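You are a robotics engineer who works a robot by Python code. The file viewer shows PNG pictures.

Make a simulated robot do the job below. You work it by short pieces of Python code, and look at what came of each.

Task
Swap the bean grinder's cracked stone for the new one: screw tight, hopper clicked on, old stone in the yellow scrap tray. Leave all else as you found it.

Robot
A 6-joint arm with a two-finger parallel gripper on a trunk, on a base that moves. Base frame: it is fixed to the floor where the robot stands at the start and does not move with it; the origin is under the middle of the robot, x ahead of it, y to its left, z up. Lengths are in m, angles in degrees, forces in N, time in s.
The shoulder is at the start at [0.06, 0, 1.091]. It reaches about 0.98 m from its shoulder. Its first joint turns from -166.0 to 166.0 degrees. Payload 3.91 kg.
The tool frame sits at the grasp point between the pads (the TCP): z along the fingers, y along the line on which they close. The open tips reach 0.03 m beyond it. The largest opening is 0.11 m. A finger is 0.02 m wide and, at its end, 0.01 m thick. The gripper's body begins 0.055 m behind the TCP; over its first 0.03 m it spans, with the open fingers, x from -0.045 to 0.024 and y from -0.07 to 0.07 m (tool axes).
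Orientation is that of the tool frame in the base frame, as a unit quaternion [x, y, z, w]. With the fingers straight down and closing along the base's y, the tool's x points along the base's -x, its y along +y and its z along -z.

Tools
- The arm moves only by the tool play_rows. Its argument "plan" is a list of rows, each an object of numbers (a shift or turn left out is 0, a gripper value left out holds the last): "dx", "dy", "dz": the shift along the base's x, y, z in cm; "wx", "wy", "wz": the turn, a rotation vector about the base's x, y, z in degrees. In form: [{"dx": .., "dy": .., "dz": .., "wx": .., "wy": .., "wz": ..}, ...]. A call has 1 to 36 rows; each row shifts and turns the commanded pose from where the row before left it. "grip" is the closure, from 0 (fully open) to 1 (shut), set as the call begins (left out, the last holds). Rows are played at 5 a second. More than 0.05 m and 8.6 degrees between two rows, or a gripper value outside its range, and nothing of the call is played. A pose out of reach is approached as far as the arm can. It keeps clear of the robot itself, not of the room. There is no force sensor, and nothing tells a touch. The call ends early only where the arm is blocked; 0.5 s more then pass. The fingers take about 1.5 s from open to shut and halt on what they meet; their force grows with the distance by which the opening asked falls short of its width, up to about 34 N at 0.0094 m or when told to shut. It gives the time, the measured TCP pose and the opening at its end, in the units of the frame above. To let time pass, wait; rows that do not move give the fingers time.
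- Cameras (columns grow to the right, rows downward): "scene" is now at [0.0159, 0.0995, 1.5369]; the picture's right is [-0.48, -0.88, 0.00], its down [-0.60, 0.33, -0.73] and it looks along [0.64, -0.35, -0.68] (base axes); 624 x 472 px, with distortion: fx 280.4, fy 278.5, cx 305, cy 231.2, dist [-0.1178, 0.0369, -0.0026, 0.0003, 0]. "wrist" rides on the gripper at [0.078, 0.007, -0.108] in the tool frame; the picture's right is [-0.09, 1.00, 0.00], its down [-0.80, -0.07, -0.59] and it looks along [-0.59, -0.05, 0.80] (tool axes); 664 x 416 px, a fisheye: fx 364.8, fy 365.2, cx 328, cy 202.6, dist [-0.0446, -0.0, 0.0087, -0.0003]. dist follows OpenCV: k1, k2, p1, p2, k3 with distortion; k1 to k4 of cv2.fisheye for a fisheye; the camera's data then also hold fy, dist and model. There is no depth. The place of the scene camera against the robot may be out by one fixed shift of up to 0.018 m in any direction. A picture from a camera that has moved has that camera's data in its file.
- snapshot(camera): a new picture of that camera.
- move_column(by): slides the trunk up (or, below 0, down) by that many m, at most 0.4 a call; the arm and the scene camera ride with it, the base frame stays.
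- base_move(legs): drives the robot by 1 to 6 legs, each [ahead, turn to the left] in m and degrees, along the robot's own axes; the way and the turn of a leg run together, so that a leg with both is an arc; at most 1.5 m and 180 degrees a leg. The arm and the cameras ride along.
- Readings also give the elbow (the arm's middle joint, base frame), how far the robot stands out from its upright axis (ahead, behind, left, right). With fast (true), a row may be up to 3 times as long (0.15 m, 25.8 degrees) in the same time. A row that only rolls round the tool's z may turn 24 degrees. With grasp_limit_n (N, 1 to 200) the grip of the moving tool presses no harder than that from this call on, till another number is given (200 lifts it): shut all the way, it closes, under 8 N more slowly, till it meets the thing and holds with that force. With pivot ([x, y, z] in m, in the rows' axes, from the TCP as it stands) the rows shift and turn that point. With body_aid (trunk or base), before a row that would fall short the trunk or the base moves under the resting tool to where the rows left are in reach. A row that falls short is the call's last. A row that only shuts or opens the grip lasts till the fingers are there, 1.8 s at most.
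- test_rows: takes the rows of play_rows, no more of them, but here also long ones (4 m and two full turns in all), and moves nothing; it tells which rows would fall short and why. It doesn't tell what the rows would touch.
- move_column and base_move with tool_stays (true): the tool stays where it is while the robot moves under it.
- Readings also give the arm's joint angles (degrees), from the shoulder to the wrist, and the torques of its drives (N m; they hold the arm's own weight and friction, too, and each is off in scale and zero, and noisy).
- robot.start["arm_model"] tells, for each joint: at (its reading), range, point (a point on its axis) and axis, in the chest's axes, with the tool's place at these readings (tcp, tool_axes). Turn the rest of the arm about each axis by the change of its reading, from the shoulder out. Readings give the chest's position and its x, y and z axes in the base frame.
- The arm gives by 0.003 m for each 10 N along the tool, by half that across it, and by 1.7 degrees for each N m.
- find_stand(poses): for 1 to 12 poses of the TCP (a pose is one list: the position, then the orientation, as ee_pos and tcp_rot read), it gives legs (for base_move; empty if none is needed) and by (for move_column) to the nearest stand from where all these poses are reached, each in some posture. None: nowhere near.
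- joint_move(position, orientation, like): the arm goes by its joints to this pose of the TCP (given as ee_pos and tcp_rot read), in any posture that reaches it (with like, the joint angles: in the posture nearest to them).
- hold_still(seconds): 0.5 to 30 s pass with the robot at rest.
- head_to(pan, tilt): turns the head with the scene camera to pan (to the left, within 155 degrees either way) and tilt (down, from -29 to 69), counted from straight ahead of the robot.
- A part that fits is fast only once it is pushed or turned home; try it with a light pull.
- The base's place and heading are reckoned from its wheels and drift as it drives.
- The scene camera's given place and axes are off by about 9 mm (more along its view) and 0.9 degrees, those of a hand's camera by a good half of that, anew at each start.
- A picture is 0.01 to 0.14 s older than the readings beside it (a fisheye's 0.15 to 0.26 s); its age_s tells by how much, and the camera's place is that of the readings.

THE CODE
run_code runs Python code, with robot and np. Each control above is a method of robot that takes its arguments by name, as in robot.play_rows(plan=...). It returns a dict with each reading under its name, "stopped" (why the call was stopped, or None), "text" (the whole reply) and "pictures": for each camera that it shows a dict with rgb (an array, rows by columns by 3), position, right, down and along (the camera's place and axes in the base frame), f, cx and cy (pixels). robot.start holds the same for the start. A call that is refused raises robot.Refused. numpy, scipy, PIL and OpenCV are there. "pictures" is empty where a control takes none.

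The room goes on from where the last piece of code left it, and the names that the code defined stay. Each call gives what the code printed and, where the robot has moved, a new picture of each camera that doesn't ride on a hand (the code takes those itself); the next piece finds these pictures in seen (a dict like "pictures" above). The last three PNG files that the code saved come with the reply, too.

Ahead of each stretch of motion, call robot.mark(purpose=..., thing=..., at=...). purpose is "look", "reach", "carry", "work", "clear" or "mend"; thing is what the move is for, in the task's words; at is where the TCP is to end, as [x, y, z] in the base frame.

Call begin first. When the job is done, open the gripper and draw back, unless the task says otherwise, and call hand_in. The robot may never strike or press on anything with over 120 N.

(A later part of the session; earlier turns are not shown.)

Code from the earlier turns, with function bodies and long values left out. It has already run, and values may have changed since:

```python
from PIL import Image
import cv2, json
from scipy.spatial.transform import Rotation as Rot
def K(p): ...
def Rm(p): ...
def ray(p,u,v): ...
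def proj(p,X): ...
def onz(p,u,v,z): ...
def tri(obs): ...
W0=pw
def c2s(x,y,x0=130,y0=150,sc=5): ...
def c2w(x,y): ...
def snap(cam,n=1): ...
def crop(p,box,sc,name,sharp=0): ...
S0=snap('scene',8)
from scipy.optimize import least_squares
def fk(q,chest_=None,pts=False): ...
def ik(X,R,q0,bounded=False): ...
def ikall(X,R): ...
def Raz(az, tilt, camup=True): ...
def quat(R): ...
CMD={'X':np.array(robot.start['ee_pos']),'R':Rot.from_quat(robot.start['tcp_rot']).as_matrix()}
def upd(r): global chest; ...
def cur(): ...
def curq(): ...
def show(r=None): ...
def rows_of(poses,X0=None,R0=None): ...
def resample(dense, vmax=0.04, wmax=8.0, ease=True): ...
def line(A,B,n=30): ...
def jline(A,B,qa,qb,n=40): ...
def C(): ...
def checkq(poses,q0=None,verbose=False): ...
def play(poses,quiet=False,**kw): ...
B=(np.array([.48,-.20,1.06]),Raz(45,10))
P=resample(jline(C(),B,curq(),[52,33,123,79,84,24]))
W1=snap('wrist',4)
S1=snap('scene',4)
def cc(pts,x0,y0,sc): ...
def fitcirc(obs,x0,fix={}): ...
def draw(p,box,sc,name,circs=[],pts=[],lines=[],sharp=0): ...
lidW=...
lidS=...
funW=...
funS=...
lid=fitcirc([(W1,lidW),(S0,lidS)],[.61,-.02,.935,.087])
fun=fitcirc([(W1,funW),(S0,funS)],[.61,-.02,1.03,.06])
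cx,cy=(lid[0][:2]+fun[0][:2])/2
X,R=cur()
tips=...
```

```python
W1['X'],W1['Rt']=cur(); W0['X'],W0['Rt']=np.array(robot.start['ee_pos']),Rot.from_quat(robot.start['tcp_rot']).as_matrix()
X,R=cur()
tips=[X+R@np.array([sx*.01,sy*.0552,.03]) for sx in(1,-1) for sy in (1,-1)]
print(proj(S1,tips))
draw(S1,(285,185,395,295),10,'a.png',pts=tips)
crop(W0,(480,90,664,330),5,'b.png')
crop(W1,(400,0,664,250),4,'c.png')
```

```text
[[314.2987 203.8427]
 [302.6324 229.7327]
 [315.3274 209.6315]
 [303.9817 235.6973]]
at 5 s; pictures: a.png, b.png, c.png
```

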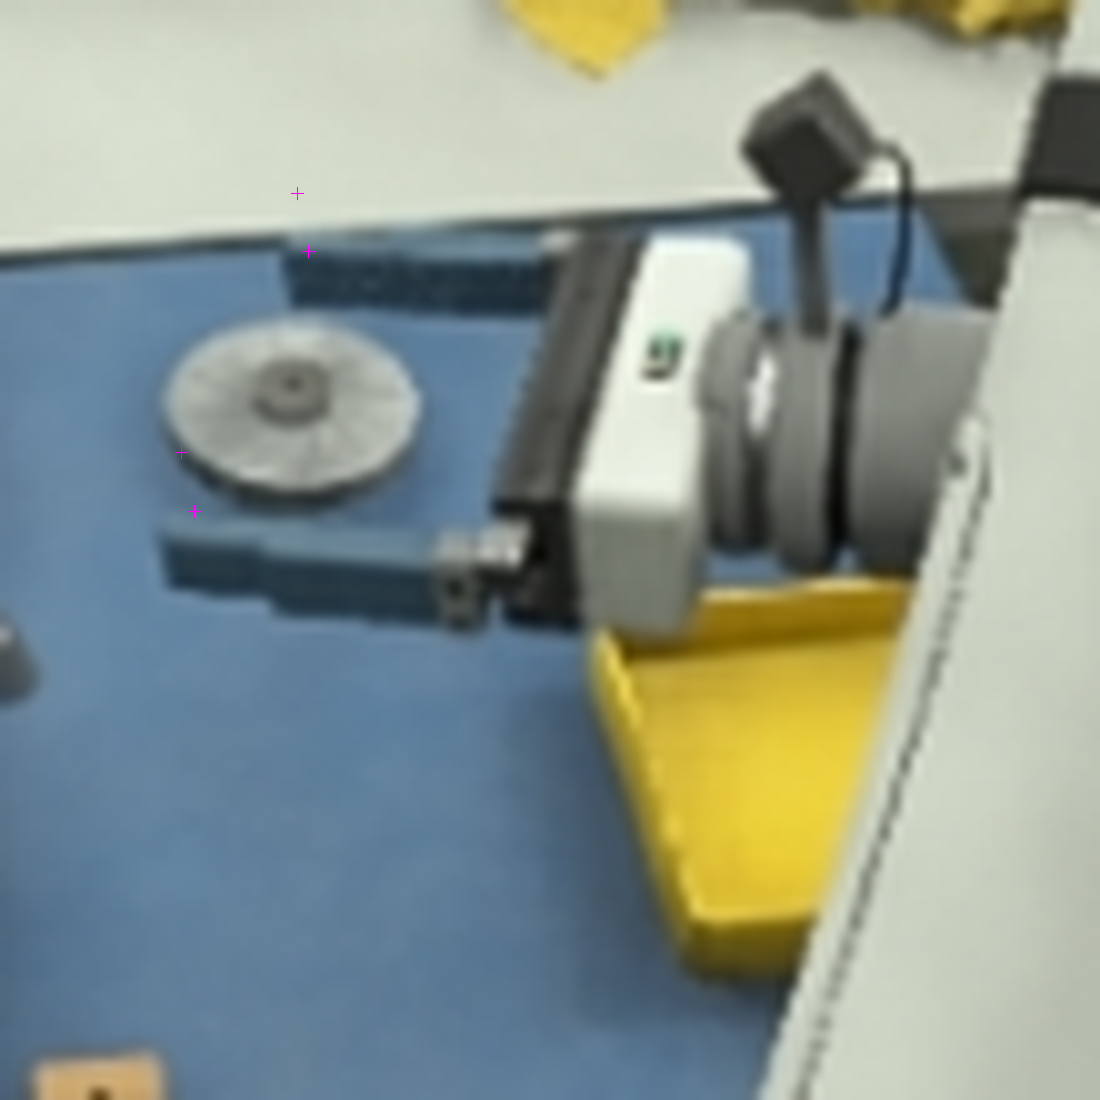

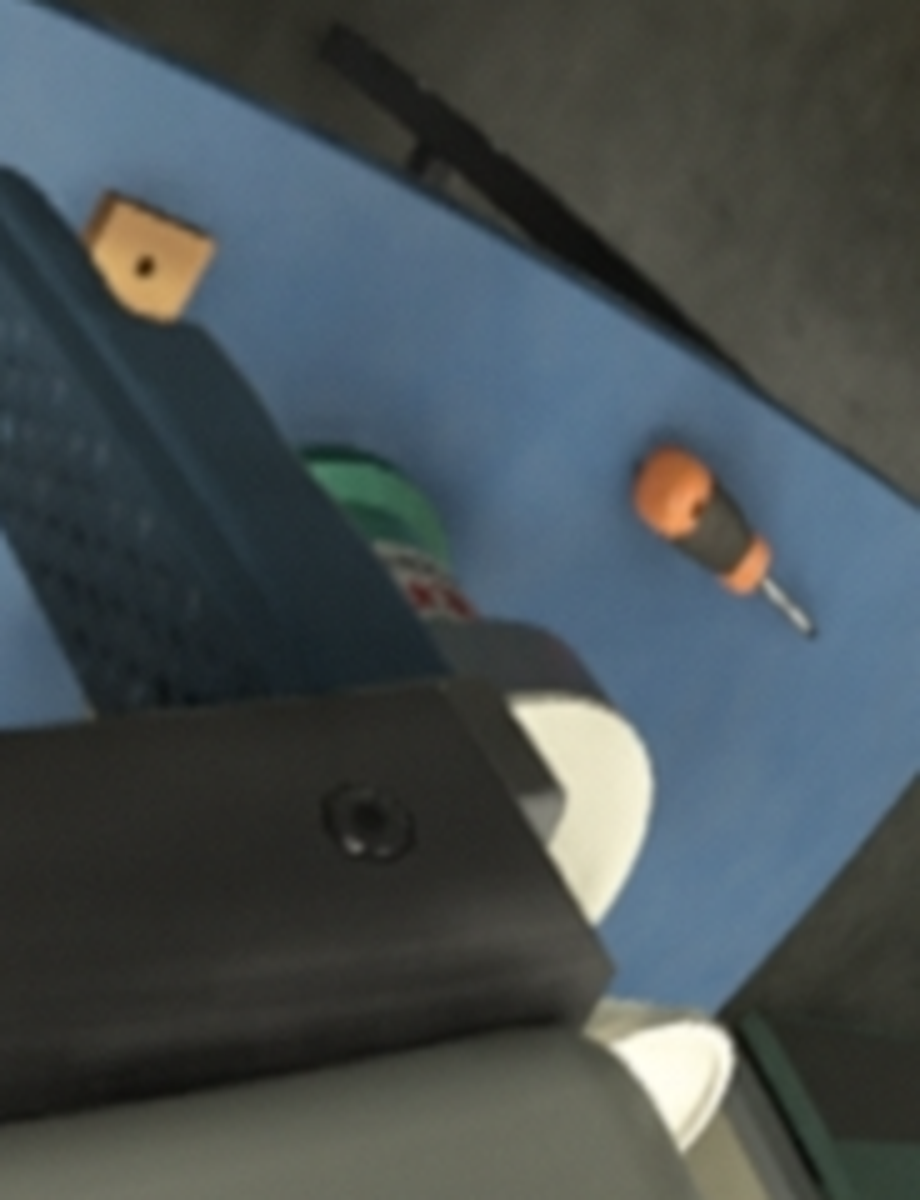

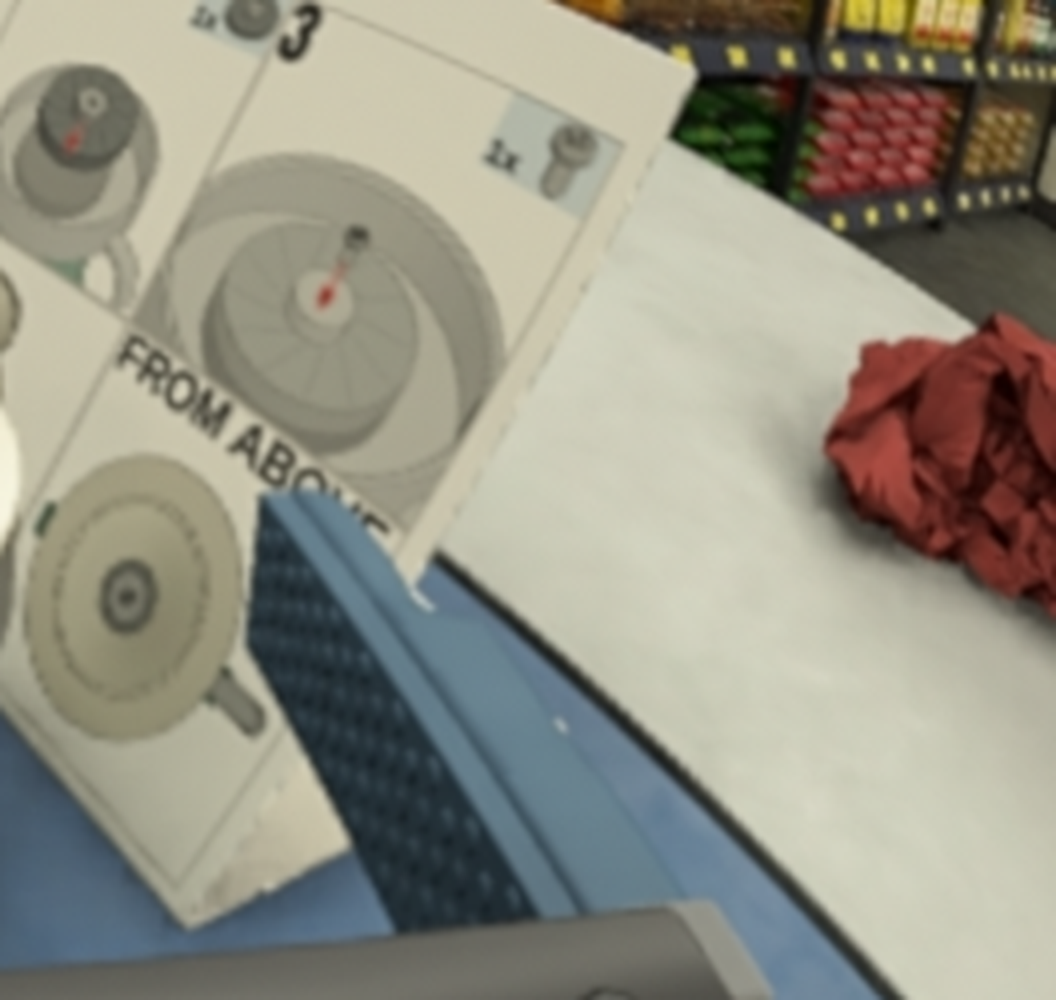

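```python
CAL={'w':np.zeros(6),'s':np.zeros(6)}
def cor(p,cal=None):
    cal=cal or CAL; c=cal['w' if p['model']=='fisheye' else 's']; R=Rm(p); q=dict(p)
    q['position']=np.array(p['position'])+R@c[:3]; R2=R@Rot.from_rotvec(c[3:]).as_matrix()
    q['right'],q['down'],q['along']=R2.T; return q
def one(x,y,x0,y0,sc): return cc([(x,y)],x0,y0,sc)[0]
PTS={'block':[(S0,c2s(825,725)),(W0,one(146,266,480,90,5))],
 'sdtip':[(S0,one(92,184,135,280,8)),(W0,one(813,636,480,90,5)),(W1,one(196,455,170,0,4))],
 'sdhole':[(S0,one(530,184,135,280,8)),(W0,one(698,510,480,90,5))],
 'cardTR':[(S0,one(1020,46,145,160,8)),(W1,one(696,72,400,0,4))],
 'c3':[(S0,one(718,165,145,160,8)),(W1,one(298,32,400,0,4))],
 'cscrew':[(S0,one(864,277,145,160,8)),(W1,one(356,236,400,0,4))],
 'ca3':[(S0,one(868,322,145,160,8)),(W1,one(325,296,400,0,4))],
 'ca2':[(S0,one(563,343,145,160,8)),(W1,one(73,143,400,0,4))],
 'trayFL':[(S1,one(697,917,285,185,10)),(W0,c2w(767,245))],
}
def toolpt(p,v): return p['X']+p['Rt']@np.array(v)
S1['X'],S1['Rt']=cur()
KNOWN=[(W1,toolpt(W1,[.01,-.0552,.03]),(213.3,140.0),1.),(W1,toolpt(W1,[-.01,-.0552,.03]),(221.9,176.6),1.),(W1,toolpt(W1,[.01,.0552,.03]),(464.6,122.6),1.),(W1,toolpt(W1,[-.01,.0552,.03]),(460.6,160.5),1.),
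 (S1,toolpt(S1,[.01,.0552,.03]),one(283,250,285,185,10),.7),(S1,toolpt(S1,[-.01,.0552,.03]),one(293,304,285,185,10),.7),(S1,toolpt(S1,[.01,-.0552,.03]),one(166,517,285,185,10),.7),(S1,toolpt(S1,[-.01,-.0652,.03]),one(170,587,285,185,10),.7)]
CIRC={'lid':([.62,-.02,.94,.087],[(W1,lidW),(S0,lidS),(W0,cc([(560,695),(620,720),(652,790),(630,865),(597,920)],480,90,5))]),
      'fun':([.62,-.02,1.04,.062],[(W1,funW),(S0,funS),(W0,cc([(690,1020),(732,1055),(715,1105),(683,1150)],480,90,5))])}
def circres(p,a,pts):
    # signed pixel-like distance of the points from the circle
    out=[]
    th=np.linspace(0,2*np.pi,241); uv=proj(p,np.c_[a[0]+a[3]*np.cos(th),a[1]+a[3]*np.sin(th),np.full(241,a[2])]); mid=(uv[1:]+uv[:-1])/2; t=np.diff(uv,axis=0); t/=np.linalg.norm(t,axis=1)[:,None]
    pts=np.array(pts); i=np.argmin(((mid[None]-pts[:,None])**2).sum(2),1); d=pts-mid[i]
    return t[i,0]*d[:,1]-t[i,1]*d[:,0]
def BA(coax=[],verbose=True):
    pn=list(PTS);cn=list(CIRC)
    x0=np.r_[CAL['w'],CAL['s'],np.concatenate([tri([(cor(p),*uv) for p,uv in PTS[n]])[0] for n in pn]),np.concatenate([CIRC[n][0] for n in cn])]
    def f(x,det=False):
        cal={'w':x[:6],'s':x[6:12]}; D={}; cache={}
        def cp(p):
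            if id(p) not in cache: cache[id(p)]=cor(p,cal)
            return cache[id(p)]
        D['prior']=np.r_[x[:3]/.004,x[3:6]/np.radians(.4),x[6:9]/.012,x[9:12]/np.radians(.7)]
        k=12
        for n in pn:
            D[n]=np.concatenate([(proj(cp(p),x[k:k+3])[0]-uv)/.6 for p,uv in PTS[n]]);k+=3
        cs={}
        for n in cn:
            cs[n]=x[k:k+4];D[n]=np.concatenate([circres(cp(p),x[k:k+4],pts)/1.0 for p,pts in CIRC[n][1]]);k+=4
        D['known']=np.concatenate([(proj(cp(p),X)[0]-uv)/s for p,X,uv,s in KNOWN])
        for g in coax:
            D['coax'+g[0]]=np.concatenate([(cs[g[0]][:2]-cs[n][:2])/.0003 for n in g[1:]])
        return D if det else np.concatenate(list(D.values()))
    s=least_squares(f,x0,x_scale=.01,loss='soft_l1',f_scale=1.5); x=s.x
    CAL['w'],CAL['s']=x[:6],x[6:12]; D=f(x,True); sd=np.sqrt(np.diag(np.linalg.inv(s.jac.T@s.jac)))
    print('w',x[:3]*1000,np.degrees(x[3:6]),'sd',sd[:3]*1000,np.degrees(sd[3:6])); print('s',x[6:9]*1000,np.degrees(x[9:12]))
    k=12;out={}
    for n in pn:
        out[n]=x[k:k+3]
        if verbose: print(n,x[k:k+3],'sd',np.round(sd[k:k+3]*1000,1),np.round(D[n],1))
        k+=3
    for n in cn:
        out[n]=x[k:k+4]; CIRC[n]=(x[k:k+4],CIRC[n][1]); print(n,x[k:k+4],'sd',np.round(sd[k:k+4]*1000,1),'rms',round(np.sqrt(np.mean(D[n]**2)),2));k+=4
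    print('known',np.round(D['known'],1)); return out
G=BA([('lid','fun')])
```

```text
w [-4.472   2.8075  1.7475] [-0.3768 -0.35   -0.3492] sd [0.4826 0.5158 0.7234] [0.1413 0.105  0.179 ]
s [ -1.438  -15.616  -18.7485] [-0.0841  0.3796 -0.0615]
block [ 0.4715 -0.1162  0.8074] sd [2.  2.3 3.7] [-0.3 -0.6 -0.  -0.3]
sdtip [0.6641 0.3191 0.8029] sd [4.3 7.7 4.8] [ 0.3  0.6 -0.2 -0.5  0.2 -0.9]
sdhole [0.5639 0.1565 0.8304] sd [2.9 4.8 4. ] [-0. -0. -0. -0.]
cardTR [ 0.8264 -0.2174  1.0634] sd [6.8 1.3 1.6] [-0.  0.  0. -0.]
c3 [ 0.8557 -0.0835  1.0271] sd [6.7 2.6 1.9] [-0.   0.1  0.  -0. ]
cscrew [ 0.8094 -0.1282  0.9813] sd [6.4 2.1 2.6] [ 0.  -0.2 -0.   0.1]
ca3 [ 0.8005 -0.1242  0.9622] sd [6.3 2.2 2.9] [-0.   0.3  0.1 -0.1]
ca2 [0.8524 0.0004 0.9628] sd [6.7 3.7 2.7] [ 0. -0. -0.  0.]
trayFL [ 0.4246 -0.3148  0.8259] sd [2.6 1.2 5.2] [0.8 1.4 0.1 0.5]
lid [ 0.6233 -0.0275  0.9486  0.0881] sd [2.3 2.2 1.9 1. ] rms 1.13
fun [ 0.6233 -0.0275  1.0502  0.0625] sd [2.3 2.2 1.  0.8] rms 0.55
known [-0.6 -0.7  1.   0.4  0.  -0.6 -0.2  0.9 -0.1  0.1 -0.1  0.3  0.4 -1.1
  0.   0.8]
at 5 s; pictures: none, as the robot has not moved
```

```python
def fitc(obs,x0,fix={}):
    names=['x','y','z','r']; free=[i for i,n in enumerate(names) if n not in fix]
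    def full(v):
        a=np.array(x0,float); a[free]=v
        for n,val in fix.items(): a[names.index(n)]=val
        return a
    obs=[(cor(p),pts) for p,pts in obs]
    s=least_squares(lambda v:np.concatenate([circres(p,full(v),pts) for p,pts in obs]),np.array(x0,float)[free],x_scale=.002); return full(s.x),round(float(np.sqrt(np.mean(s.fun**2))),2)
cx,cy=G['lid'][:2]; w1=cor(W1)
for u in [(468,290),(482,385),(690,270),(690,380)]:
    o,d=ray(w1,*one(*u,170,0,4)); n=np.cross(d,[0,0,1]);n/=np.linalg.norm(n); print(u,'dist',n@(np.array([cx,cy,0])-o))
fx={'x':cx,'y':cy}
nb=fitc([(W1,cc([(482,390),(520,413),(580,422),(640,412),(688,380)],170,0,4))],[cx,cy,.96,.025],{**fx,'r':.0245});print(nb)
nt=fitc([(W1,cc([(468,290),(510,306),(560,309),(620,300),(670,280)],170,0,4))],[cx,cy,.99,.025],{**fx,'r':.0245});print(nt)
bb=fitc([(W1,cc([(305,680),(350,745),(420,785),(600,812),(700,795),(860,715),(920,630)],170,0,4))],[cx,cy,.9,.085],fx);print(bb)
ba=fitc([(W1,cc([(405,860),(425,930),(480,980),(880,880),(884,820)],170,0,4)),(S0,cc([(665,945),(720,1010),(830,1045),(950,1010),(1030,920)],145,160,8))],[cx,cy,.8,.075],fx);print(ba)
draw(w1,(170,0,500,250),4,'a.png',circs=[G['lid'],G['fun'],nb[0],nt[0],bb[0],ba[0]])
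s1=cor(S1)
for n,uv,z in [('stone',one(293,383,285,185,10),.825),('trayFL',one(697,917,285,185,10),.826),('trayBL',c2s(1076,482),.826),('table FL',(72,331),.797),('table F',c2s(1140,787),.797),('table BR',c2s(1235,280),.797),('cardBL',c2s(176,532),.797)]: print(n,onz(s1,*uv,z))
print('cardBR',onz(w1,*one(190,928,400,0,4),.797),onz(w1,*one(350,850,400,0,4),.797))
w0=cor(W0)
for uv in [(513,175),(767,245),(702,420),(471,362)]: print('tray',onz(w0,*c2w(*uv),.826))
for uv in [(497,28),(1000,190),(420,480)]: print('table',onz(w0,*c2w(*uv),.797))
```

```text
(468, 290) dist 0.02527151426213622
(482, 385) dist 0.02581345597381797
(690, 270) dist -0.027359008332705208
(690, 380) dist -0.02523293951805136
(array([ 0.6233, -0.0275,  0.957 ,  0.0245]), 7.08)
(array([ 0.6233, -0.0275,  0.9888,  0.0245]), 5.4)
(array([ 0.6233, -0.0275,  0.9104,  0.0868]), 0.86)
(array([ 0.6233, -0.0275,  0.8113,  0.0774]), 0.49)
stone [ 0.7231 -0.3331  0.825 ]
trayFL [ 0.4281 -0.3154  0.826 ]
trayBL [ 0.558  -0.3672  0.826 ]
table FL [0.6685 0.5463 0.797 ]
table F [ 0.34   -0.2695  0.797 ]
table BR [ 0.7174 -0.6544  0.797 ]
cardBL [0.8528 0.231  0.797 ]
cardBR [ 0.6945 -0.1613  0.797 ] [ 0.7584 -0.1877  0.797 ]
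tray [ 0.361  -0.4723  0.826 ]
tray [ 0.4241 -0.3148  0.826 ]
tray [ 0.5649 -0.3649  0.826 ]
tray [ 0.498  -0.5298  0.826 ]
table [ 0.2671 -0.4744  0.797 ]
table [ 0.3977 -0.1377  0.797 ]
table [ 0.6367 -0.6206  0.797 ]
at 5 s; pictures: a.png
```

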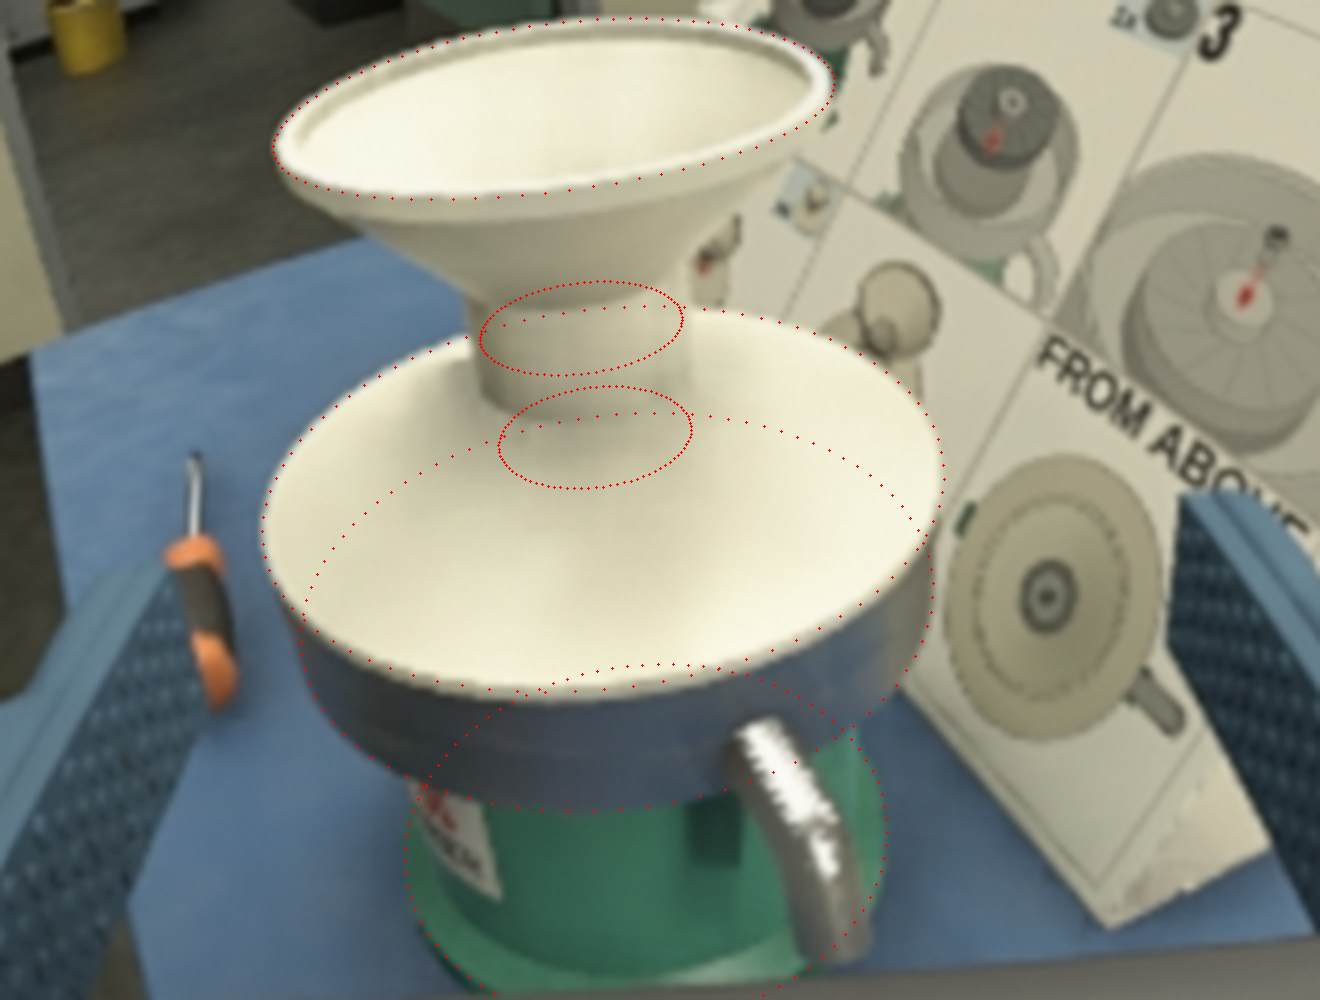

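```python
nb=fitc([(W1,cc([(482,390),(520,413),(580,422),(640,412),(688,380)],170,0,4))],[cx,cy,.98,.025],{**fx,'r':.026});print(nb)
nt=fitc([(W1,cc([(468,290),(510,306),(560,309),(620,300),(670,280)],170,0,4))],[cx,cy,1.01,.025],{**fx,'r':.026});print(nt)
rb=fitc([(W1,cc([(310,200),(420,222),(560,215),(690,185),(780,150)],170,0,4))],[cx,cy,1.045,.0625],{**fx,'r':.0625});print(rb)
draw(w1,(170,0,500,250),4,'a.png',circs=[nb[0],nt[0],rb[0]])
```

```text
(array([ 0.6233, -0.0275,  0.9766,  0.026 ]), 0.59)
(array([ 0.6233, -0.0275,  1.0065,  0.026 ]), 0.45)
(array([ 0.6233, -0.0275,  1.046 ,  0.0625]), 0.88)
at 5 s; pictures: a.png
```

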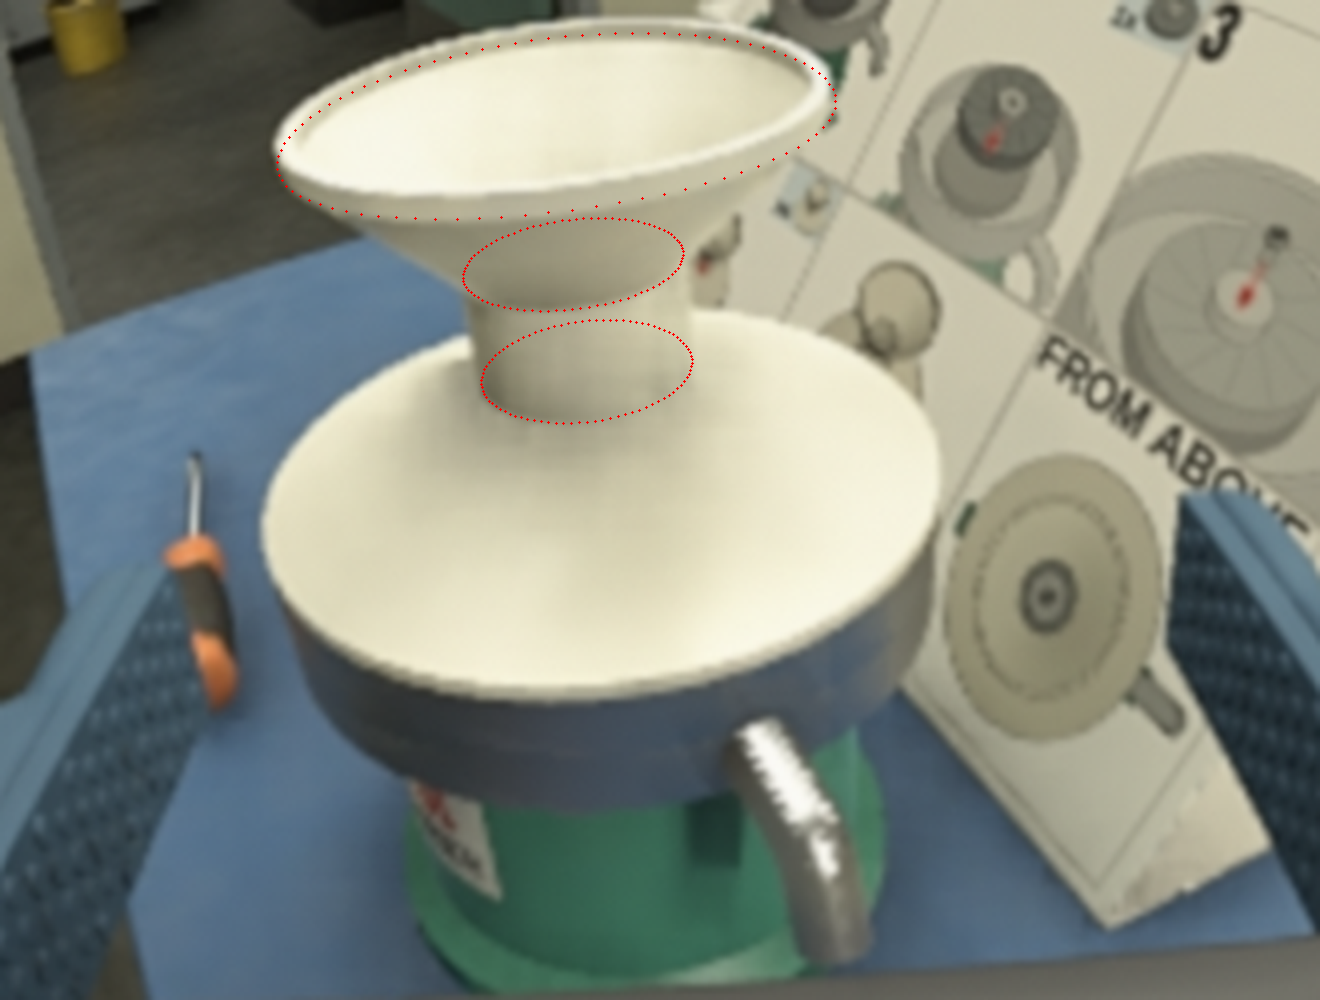

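```python
Rh=Raz(38,14); neck=np.array([cx,cy,.9915])
Gh=neck-Rh[:,2]*.014
pre=(Gh-Rh[:,2]*.07,Rh)
P=resample(line(C(),pre),vmax=.03); Q=checkq(P)
robot.mark(purpose='reach',thing='hopper',at=Gh.tolist())
r=play(P)
def wsnap(n=4):
    p=snap('wrist',n); p['X'],p['Rt']=cur(); return p
def ssnap(n=4):
    p=snap('scene',n); p['X'],p['Rt']=cur(); return p
W2=wsnap();S2=ssnap()
draw(cor(W2),(0,0,664,416),2,'a.png',circs=[G['lid'],G['fun'],nb[0],nt[0]])
crop(W2,(130,0,530,260),3,'b.png')
crop(S2,(200,170,360,310),7,'c.png')
```

```text
n 8 joint margin 17.3 ik err 0.0 max step [3.7 0.5 1.7 4.8 2.5 1.6] end [ 30.4  33.4 129.7 106.8  70.4  16.7]
t 6.9 stop None X [ 0.5605 -0.0785  1.011 ] err mm [ 1.4 -0.8 -0.8] rot err [ 0.07 -0.14  0.09] gap 0.1104 
  q [30.3, 33.8, 0.0, 129.2, 106.7, 70.5, 16.7] tq [-0.03, -19.96, 0.33, -3.44, 0.22, 1.13, 0.09] chest z 1.091
at 7 s; pictures: scene, a.png, b.png, c.png
```

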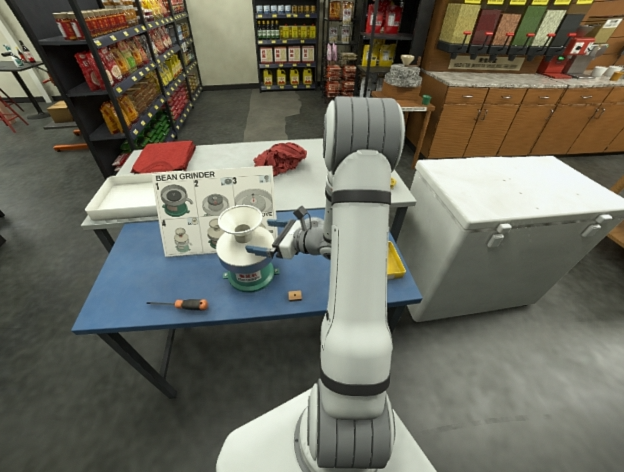

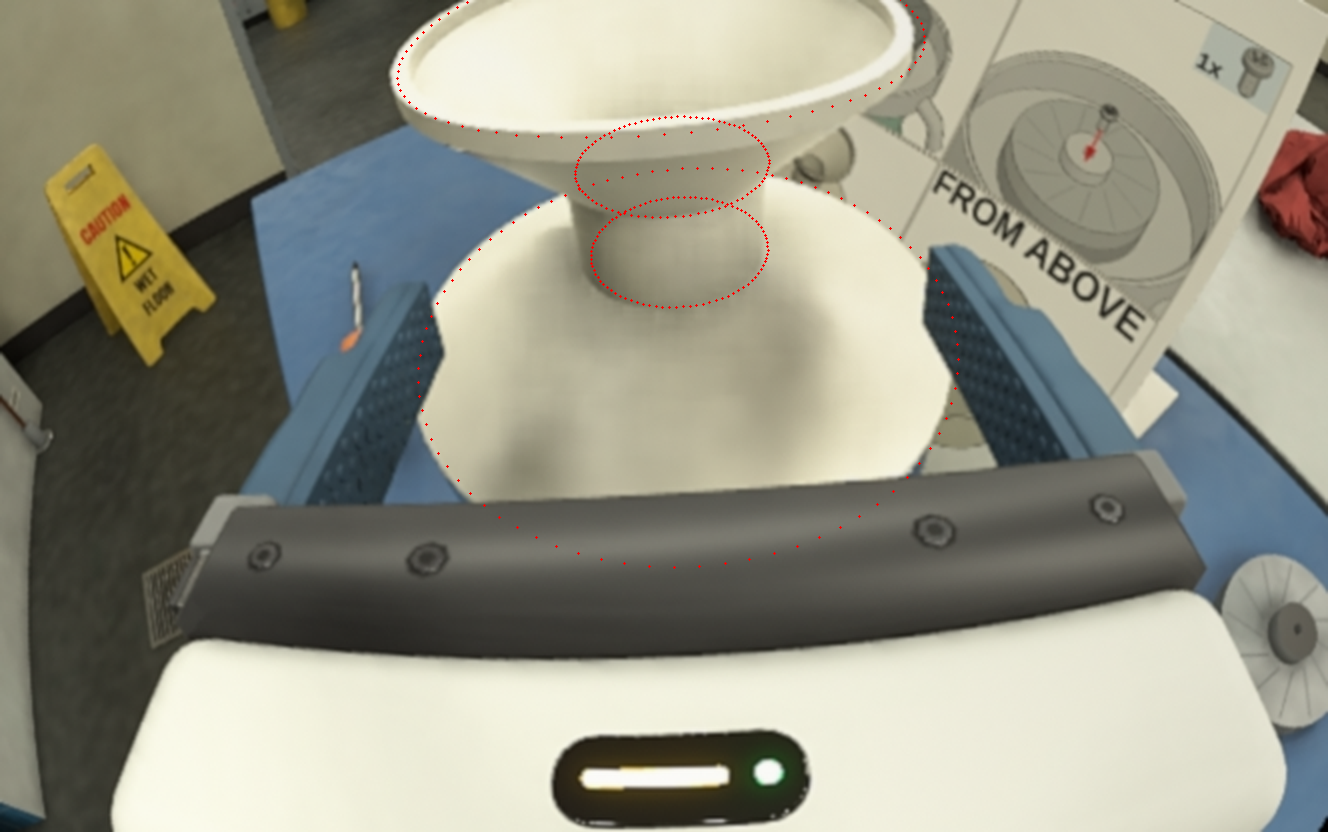

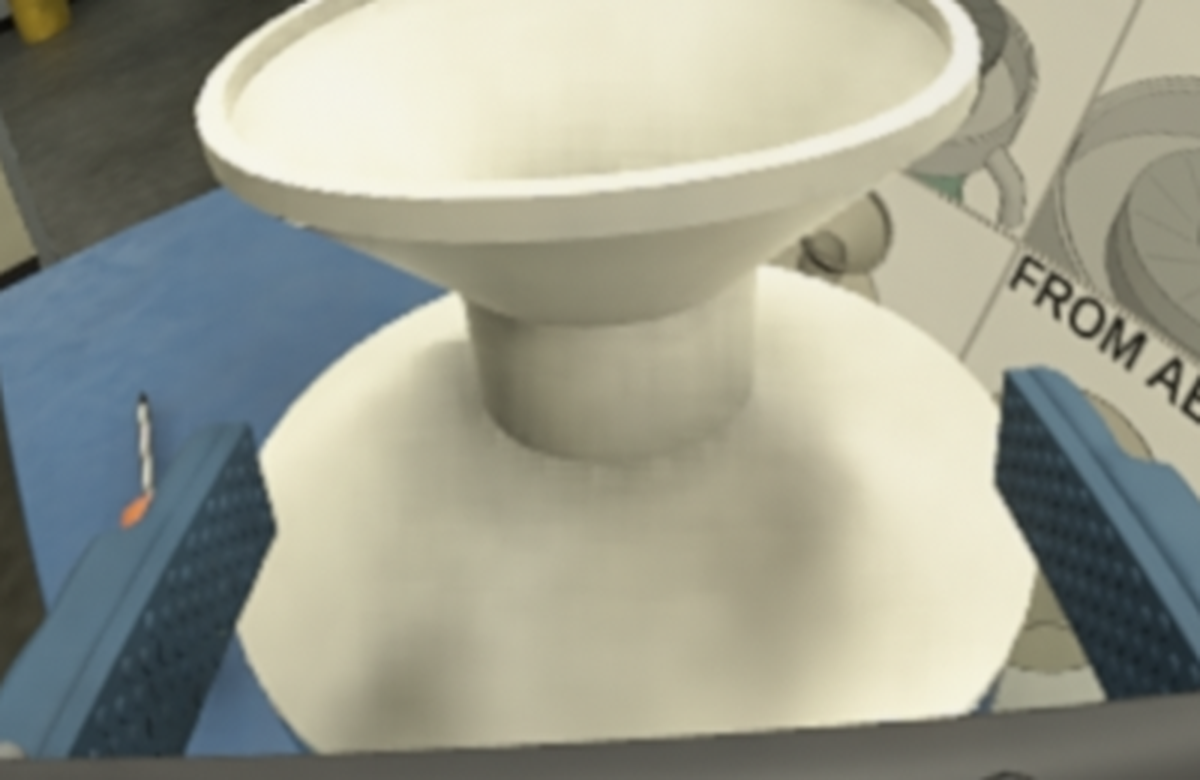

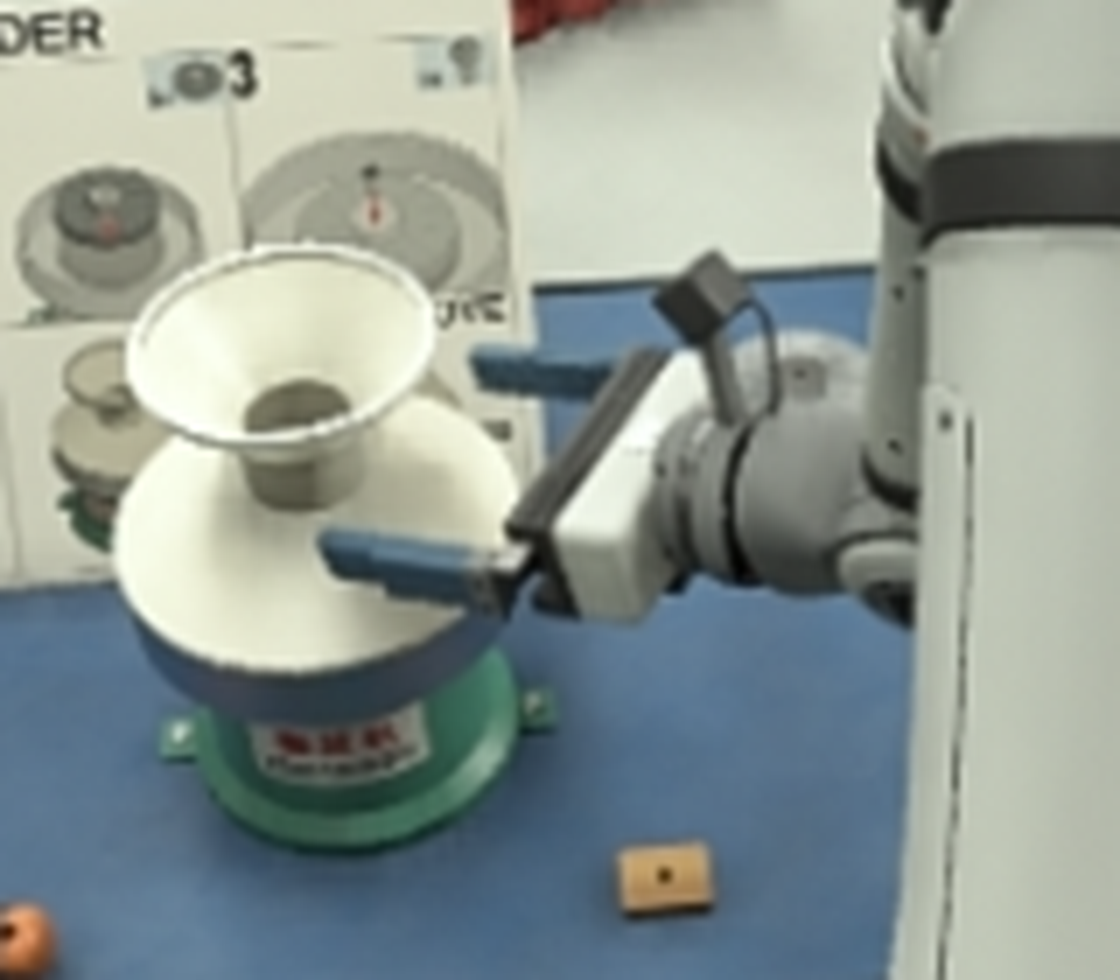

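```python
from scipy.ndimage import map_coordinates, gaussian_filter
def refine(p,pts,a,w=2.0):
    # snap picked points to the strongest edge along the circle's normal
    g=p['rgb'].astype(float); q=cor(p)
    th=np.linspace(0,2*np.pi,361); uv=proj(q,np.c_[a[0]+a[3]*np.cos(th),a[1]+a[3]*np.sin(th),np.full(361,a[2])]); out=[]
    for pt in pts:
        i=min(np.argmin(np.linalg.norm(uv-pt,axis=1)),359); t=uv[i+1]-uv[i]; t/=np.linalg.norm(t); n=np.array([-t[1],t[0]])
        s=np.arange(-w-1,w+1.01,.1); prof=np.zeros((len(s),3))
        for o in (-1,0,1):
            xy=np.array(pt)+s[:,None]*n+o*t
            prof+=np.array([map_coordinates(g[...,c],[xy[:,1],xy[:,0]],order=3,mode='nearest') for c in range(3)]).T
        d=np.linalg.norm(prof[10:]-prof[:-10],axis=1); out.append(tuple(np.array(pt)+s[5:-5][np.argmax(d)]*n))
    return out
lid2=refine(W2,cc([(262,450),(310,382),(380,328),(440,297),(790,268),(870,300),(940,340),(990,400),(1032,590),(1005,670),(245,650),(290,730)],130,0,3),G['lid'])
fun2=refine(W2,cc([(280,18),(225,62),(196,110),(215,150),(300,187),(400,197),(520,197),(700,182),(850,150),(940,105),(980,45),(968,10)],130,0,3),G['fun'],1.5)
CIRC['lid'][1].append((W2,lid2));CIRC['fun'][1].append((W2,fun2))
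CIRC['lid'][1][0]=(W1,refine(W1,lidW[:9],G['lid'],1.5)+[(u,v-.5) for u,v in lidW[9:]])
CIRC['nb']=(nb[0],[(W1,cc([(482,390),(520,413),(580,422),(640,412),(688,380)],170,0,4)),(W2,cc([(484,405),(520,440),(600,462),(690,448),(745,405)],130,0,3))])
CIRC['nt']=(nt[0],[(W1,cc([(468,290),(510,306),(560,309),(620,300),(670,280)],170,0,4)),(W2,cc([(468,300),(520,320),(590,326),(660,318),(720,292)],130,0,3))])
PTS['sdtip'].append((W2,one(142,393,130,0,3)))
PTS['cscrew'].append((W2,c2w(1108,111)));PTS['ca3'].append((W2,c2w(1089,153)))
PTS['stonehole']=[(W2,c2w(1297,629)),(S1,one(293,383,285,185,10))]
PTS['tFL']=[(W1,one(30,352,170,0,4)),(W2,c2w(252,200))]
KNOWN+=[(S2,toolpt(S2,[.01,.0552,.03]),one(468,360,200,170,7),.8),(S2,toolpt(S2,[-.01,-.0652,.03]),one(324,574,200,170,7),.8)]
G=BA([('lid','fun','nb','nt')])
```

```text
w [-3.9011  3.1285  1.4046] [-0.3377 -0.4073 -0.5656] sd [0.4264 0.3784 0.7705] [0.0747 0.0776 0.1168]
s [ -0.0793 -11.6665 -25.206 ] [ 0.2087  0.2643 -0.402 ]
block [ 0.4706 -0.1164  0.8069] sd [2.  1.6 3.2] [-0.3 -0.5 -0.  -0.3]
sdtip [0.6624 0.322  0.8008] sd [2.2 3.7 2.8] [ 0.6  0.3  0.8 -0.5 -1.   0.1  1.6 -0.6]
sdhole [0.5636 0.1587 0.8272] sd [2.4 2.6 3. ] [-0.1 -0.2 -0.  -0.1]
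cardTR [ 0.8314 -0.2162  1.0632] sd [4.7 1.  1.4] [-0.1  0.2  0.1 -0.1]
c3 [ 0.8598 -0.0809  1.0266] sd [4.  1.7 1.5] [-0.   0.2  0.1 -0.1]
cscrew [ 0.8141 -0.126   0.9803] sd [2.7 0.8 1.3] [-0.4 -0.2 -0.  -0.5  0.1  0.5]
ca3 [ 0.8033 -0.1227  0.9612] sd [2.6 0.8 1.4] [ 0.1  0.6  0.1  0.2  0.  -0.3]
ca2 [0.8558 0.0034 0.9618] sd [3.8 2.2 1.9] [ 0.  -0.1 -0.   0. ]
trayFL [ 0.4232 -0.3152  0.8282] sd [2.6 1.  5.2] [0.8 1.5 0.1 0.5]
stonehole [ 0.7271 -0.3349  0.8265] sd [15.  12.5 17.9] [-0.2  0.1  0.2 -0.7]
tFL [0.6492 0.4818 0.8249] sd [ 8.1 29.4 13.4] [-0.1 -0.1  0.1  0. ]
lid [ 0.6239 -0.025   0.947   0.0891] sd [0.8 0.7 0.9 0.4] rms 1.24
fun [ 0.6238 -0.0248  1.0502  0.0628] sd [0.9 0.7 0.6 0.4] rms 0.81
nb [ 0.6239 -0.0251  0.976   0.0275] sd [0.9 0.8 1.1 0.7] rms 0.92
nt [ 0.6239 -0.025   1.008   0.03  ] sd [0.9 0.8 1.3 1.5] rms 0.92
known [-1.  -1.5  0.5 -0.4 -0.8 -0.5 -1.   1.   0.1  0.4  0.   0.6  0.4 -1.4
  0.   0.5  0.2 -0.9  2.1  0.3]
at 7 s; pictures: none, as the robot has not moved
```

```python
cx,cy=G['lid'][:2]; neck=np.array([cx,cy,.9915]); Gh=neck-Rh[:,2]*.014
robot.mark(purpose='reach',thing='hopper',at=Gh.tolist())
r=play(resample(line(C(),(Gh,Rh)),vmax=.02),grip=0.25)
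def grip(g,n=1,**kw):
    r=robot.play_rows(plan=[{'dx':0}]*n,grip=g,**kw); upd(r); show(); return r
W3a=wsnap(2)
grip(1.0)
W3=wsnap();S3=ssnap()
crop(W3,(0,0,664,416),2,'a.png'); crop(S3,(200,170,360,310),7,'c.png')
HOP0=cur(); HOPCMD=C()
```

```text
t 8.5 stop None X [ 0.6141 -0.0324  0.9939] err mm [ 0.9  1.  -1. ] rot err [ 0.05 -0.07  0.06] gap 0.0831 
  q [21.4, 38.0, 0.0, 123.8, 115.1, 67.5, 17.0] tq [-0.55, -21.0, 0.33, -3.6, 0.41, 1.08, 0.03] chest z 1.091
t 10.5 stop None X [ 0.6151 -0.0335  0.9968] err mm [ 1.9 -0.1  1.9] rot err [-0.07 -0.02  0.01] gap 0.0529 
  q [21.3, 37.8, 0.0, 123.7, 115.1, 67.4, 17.1] tq [-0.75, -22.14, 0.38, -4.58, 0.34, 1.29, 0.12] chest z 1.091
at 10 s; pictures: scene, a.png, c.png
```

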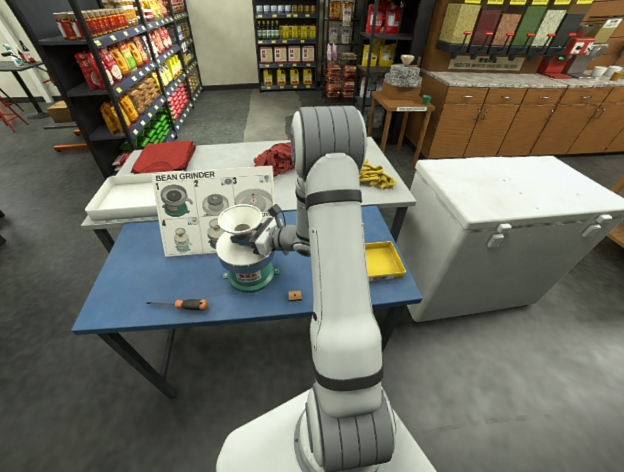

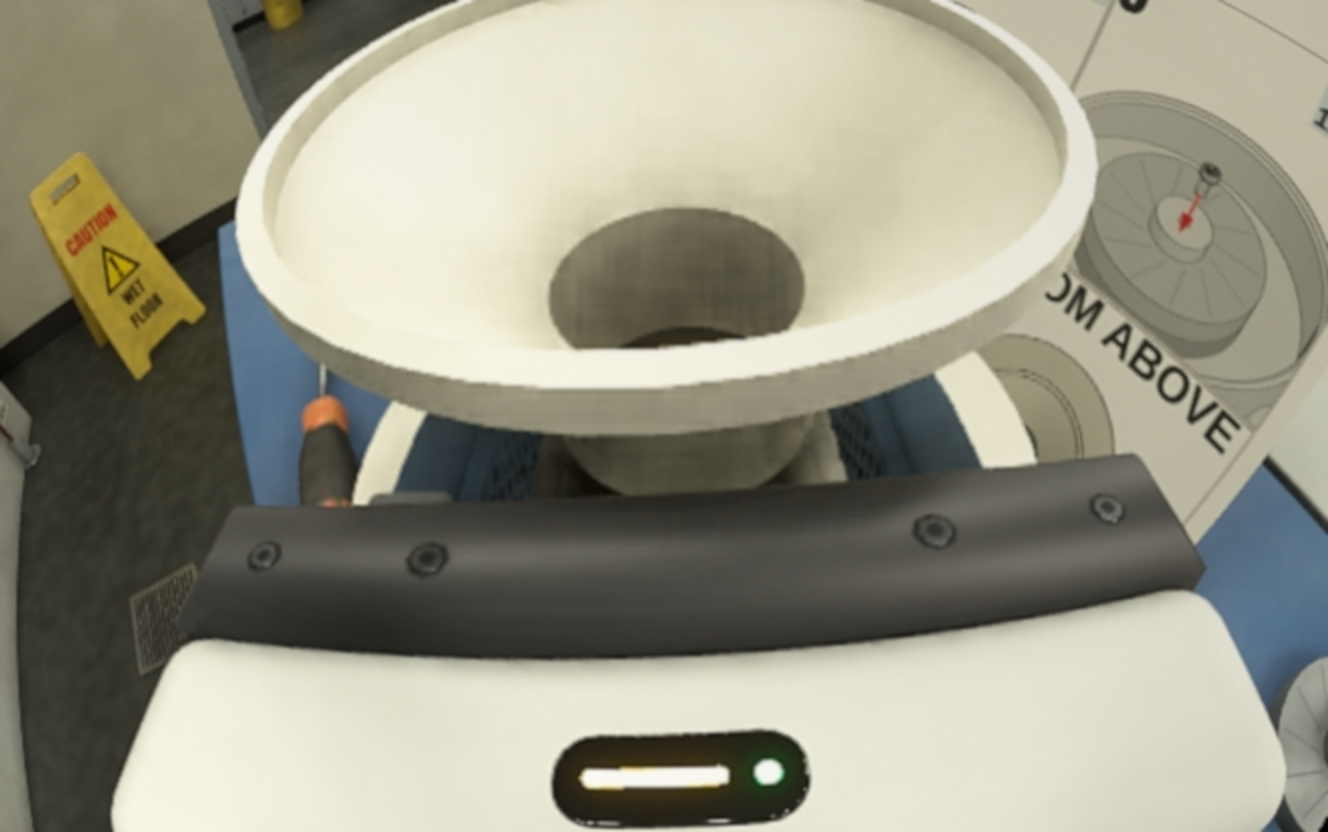

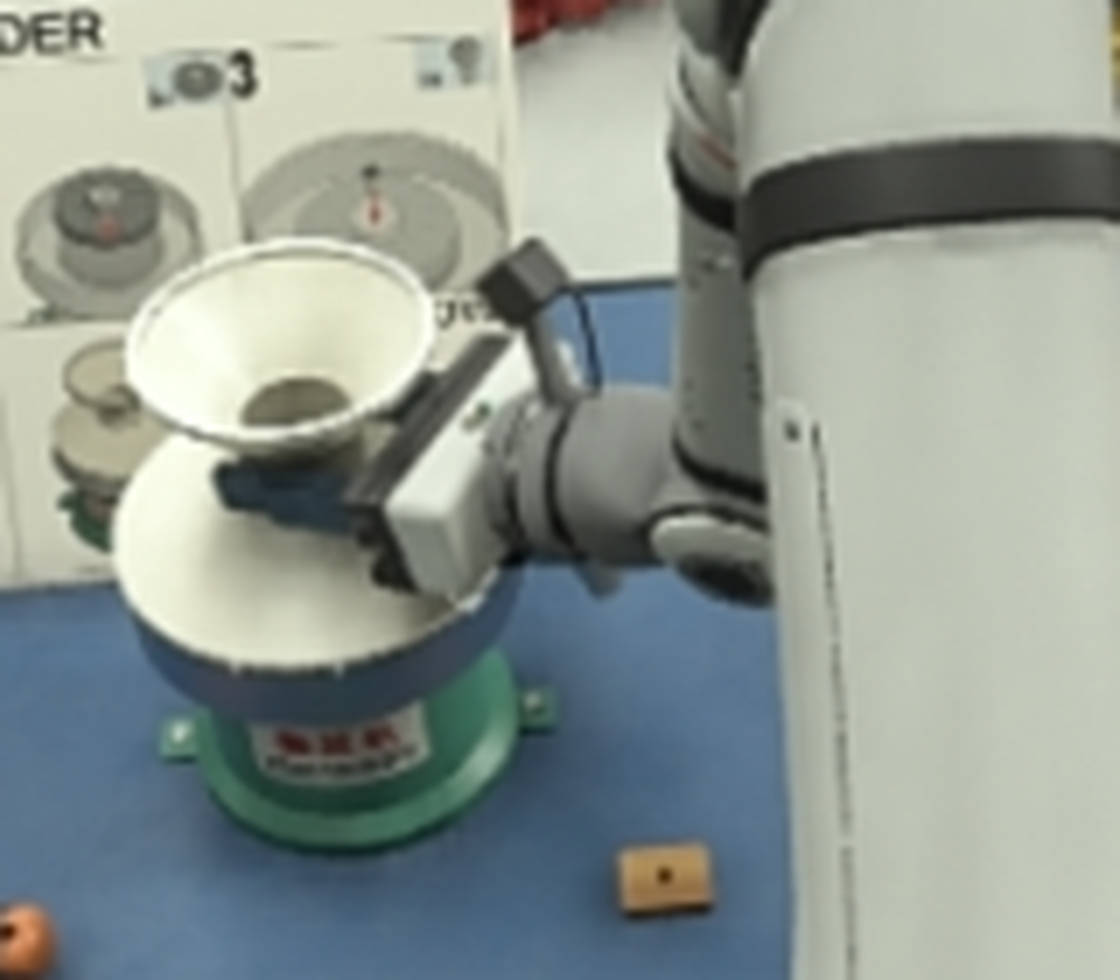

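```python
def flow(a,b,boxes):
    for n,(x0,y0,x1,y1) in boxes.items():
        A_=cv2.cvtColor(a['rgb'],cv2.COLOR_RGB2GRAY).astype(np.float32);B_=cv2.cvtColor(b['rgb'],cv2.COLOR_RGB2GRAY).astype(np.float32)
        m=np.array([[1,0,x0],[0,1,y0]],np.float32)
        try:
            c,m=cv2.findTransformECC(A_[y0:y1,x0:x1],B_,m,cv2.MOTION_TRANSLATION,(3,100,1e-5),None,3); print(n,np.round(m[:,2]-[x0,y0],2),round(c,3))
        except Exception as e: print(n,'fail')
flow(W3a,W3,{'sign':(10,70,105,190),'card':(560,60,650,170),'throat':(265,95,410,165),'rimL':(125,60,170,140),'rimR':(500,20,545,120)})
flow(S2,S3,{'funnel':(215,202,250,226),'lid':(214,240,232,268),'base':(222,272,270,293),'card':(155,170,270,200)})
Image.fromarray(np.vstack([W3a['rgb'][:280],W3['rgb'][:280]])).resize((1328,1120),Image.LANCZOS).save('a.png')
```

```text
sign [-0.16 -0.23] 0.999
card [ 0.79 -0.37] 0.997
throat [ 0.14 -0.68] 0.997
rimL [-1.59 -0.5 ] 0.996
rimR [ 1.73 -0.82] 0.993
funnel [ 0.02 -0.58] 0.993
lid [-0.29 -0.44] 0.992
base [ 0.01 -0.  ] 0.994
card [0.05 0.08] 0.996
at 10 s; pictures: a.png
```

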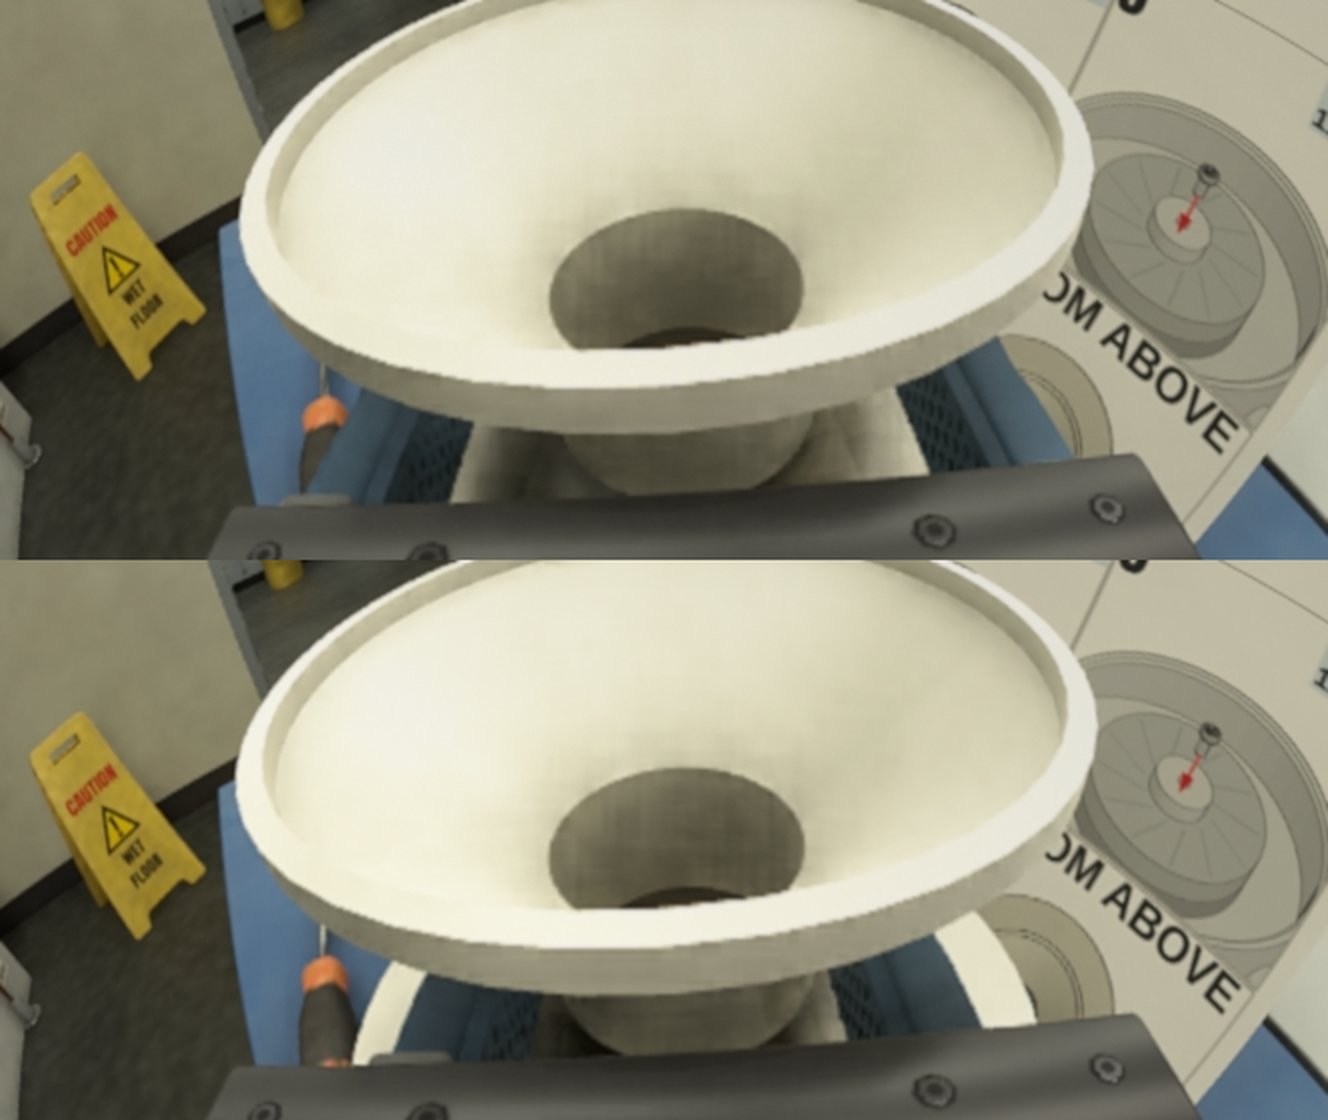

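```python
def up(dz): return (CMD['X']+np.array([0,0,dz]),CMD['R'].copy())
robot.mark(purpose='work',thing='hopper',at=(Gh+[0,0,.008]).tolist())
r=play(resample(line(C(),up(.008)),vmax=.003,ease=False))
W4=wsnap();S4=ssnap()
flow(W3,W4,{'sign':(10,70,105,190),'card':(560,60,650,170),'throat':(265,95,410,165),'rimL':(125,60,170,140),'rimR':(500,20,545,120)})
flow(S2,S4,{'funnel':(215,202,250,226),'lid':(214,240,232,268),'base':(222,272,270,293),'card':(155,170,270,200)})
crop(S4,(200,170,360,310),7,'c.png')
```

```text
t 12.0 stop None X [ 0.6142 -0.0343  1.0032] err mm [ 1.  -0.9  0.3] rot err [0.02 0.01 0.08] gap 0.0529 
  q [21.6, 36.7, 0.0, 124.1, 114.5, 67.1, 18.0] tq [-0.05, -21.46, 0.41, -4.18, 0.42, 1.46, 0.05] chest z 1.091
sign [0.84 0.97] 0.999
card [-5.59  8.91] 0.971
throat [ 0.05 -0.06] 0.999
rimL [ 0.1  -0.05] 0.999
rimR [0.37 0.42] 0.986
funnel [ 0.06 -2.32] 0.976
lid [-0.24 -1.77] 0.983
base [ 0.05 -0.04] 0.994
card [0.02 0.03] 0.996
at 12 s; pictures: scene, c.png
```

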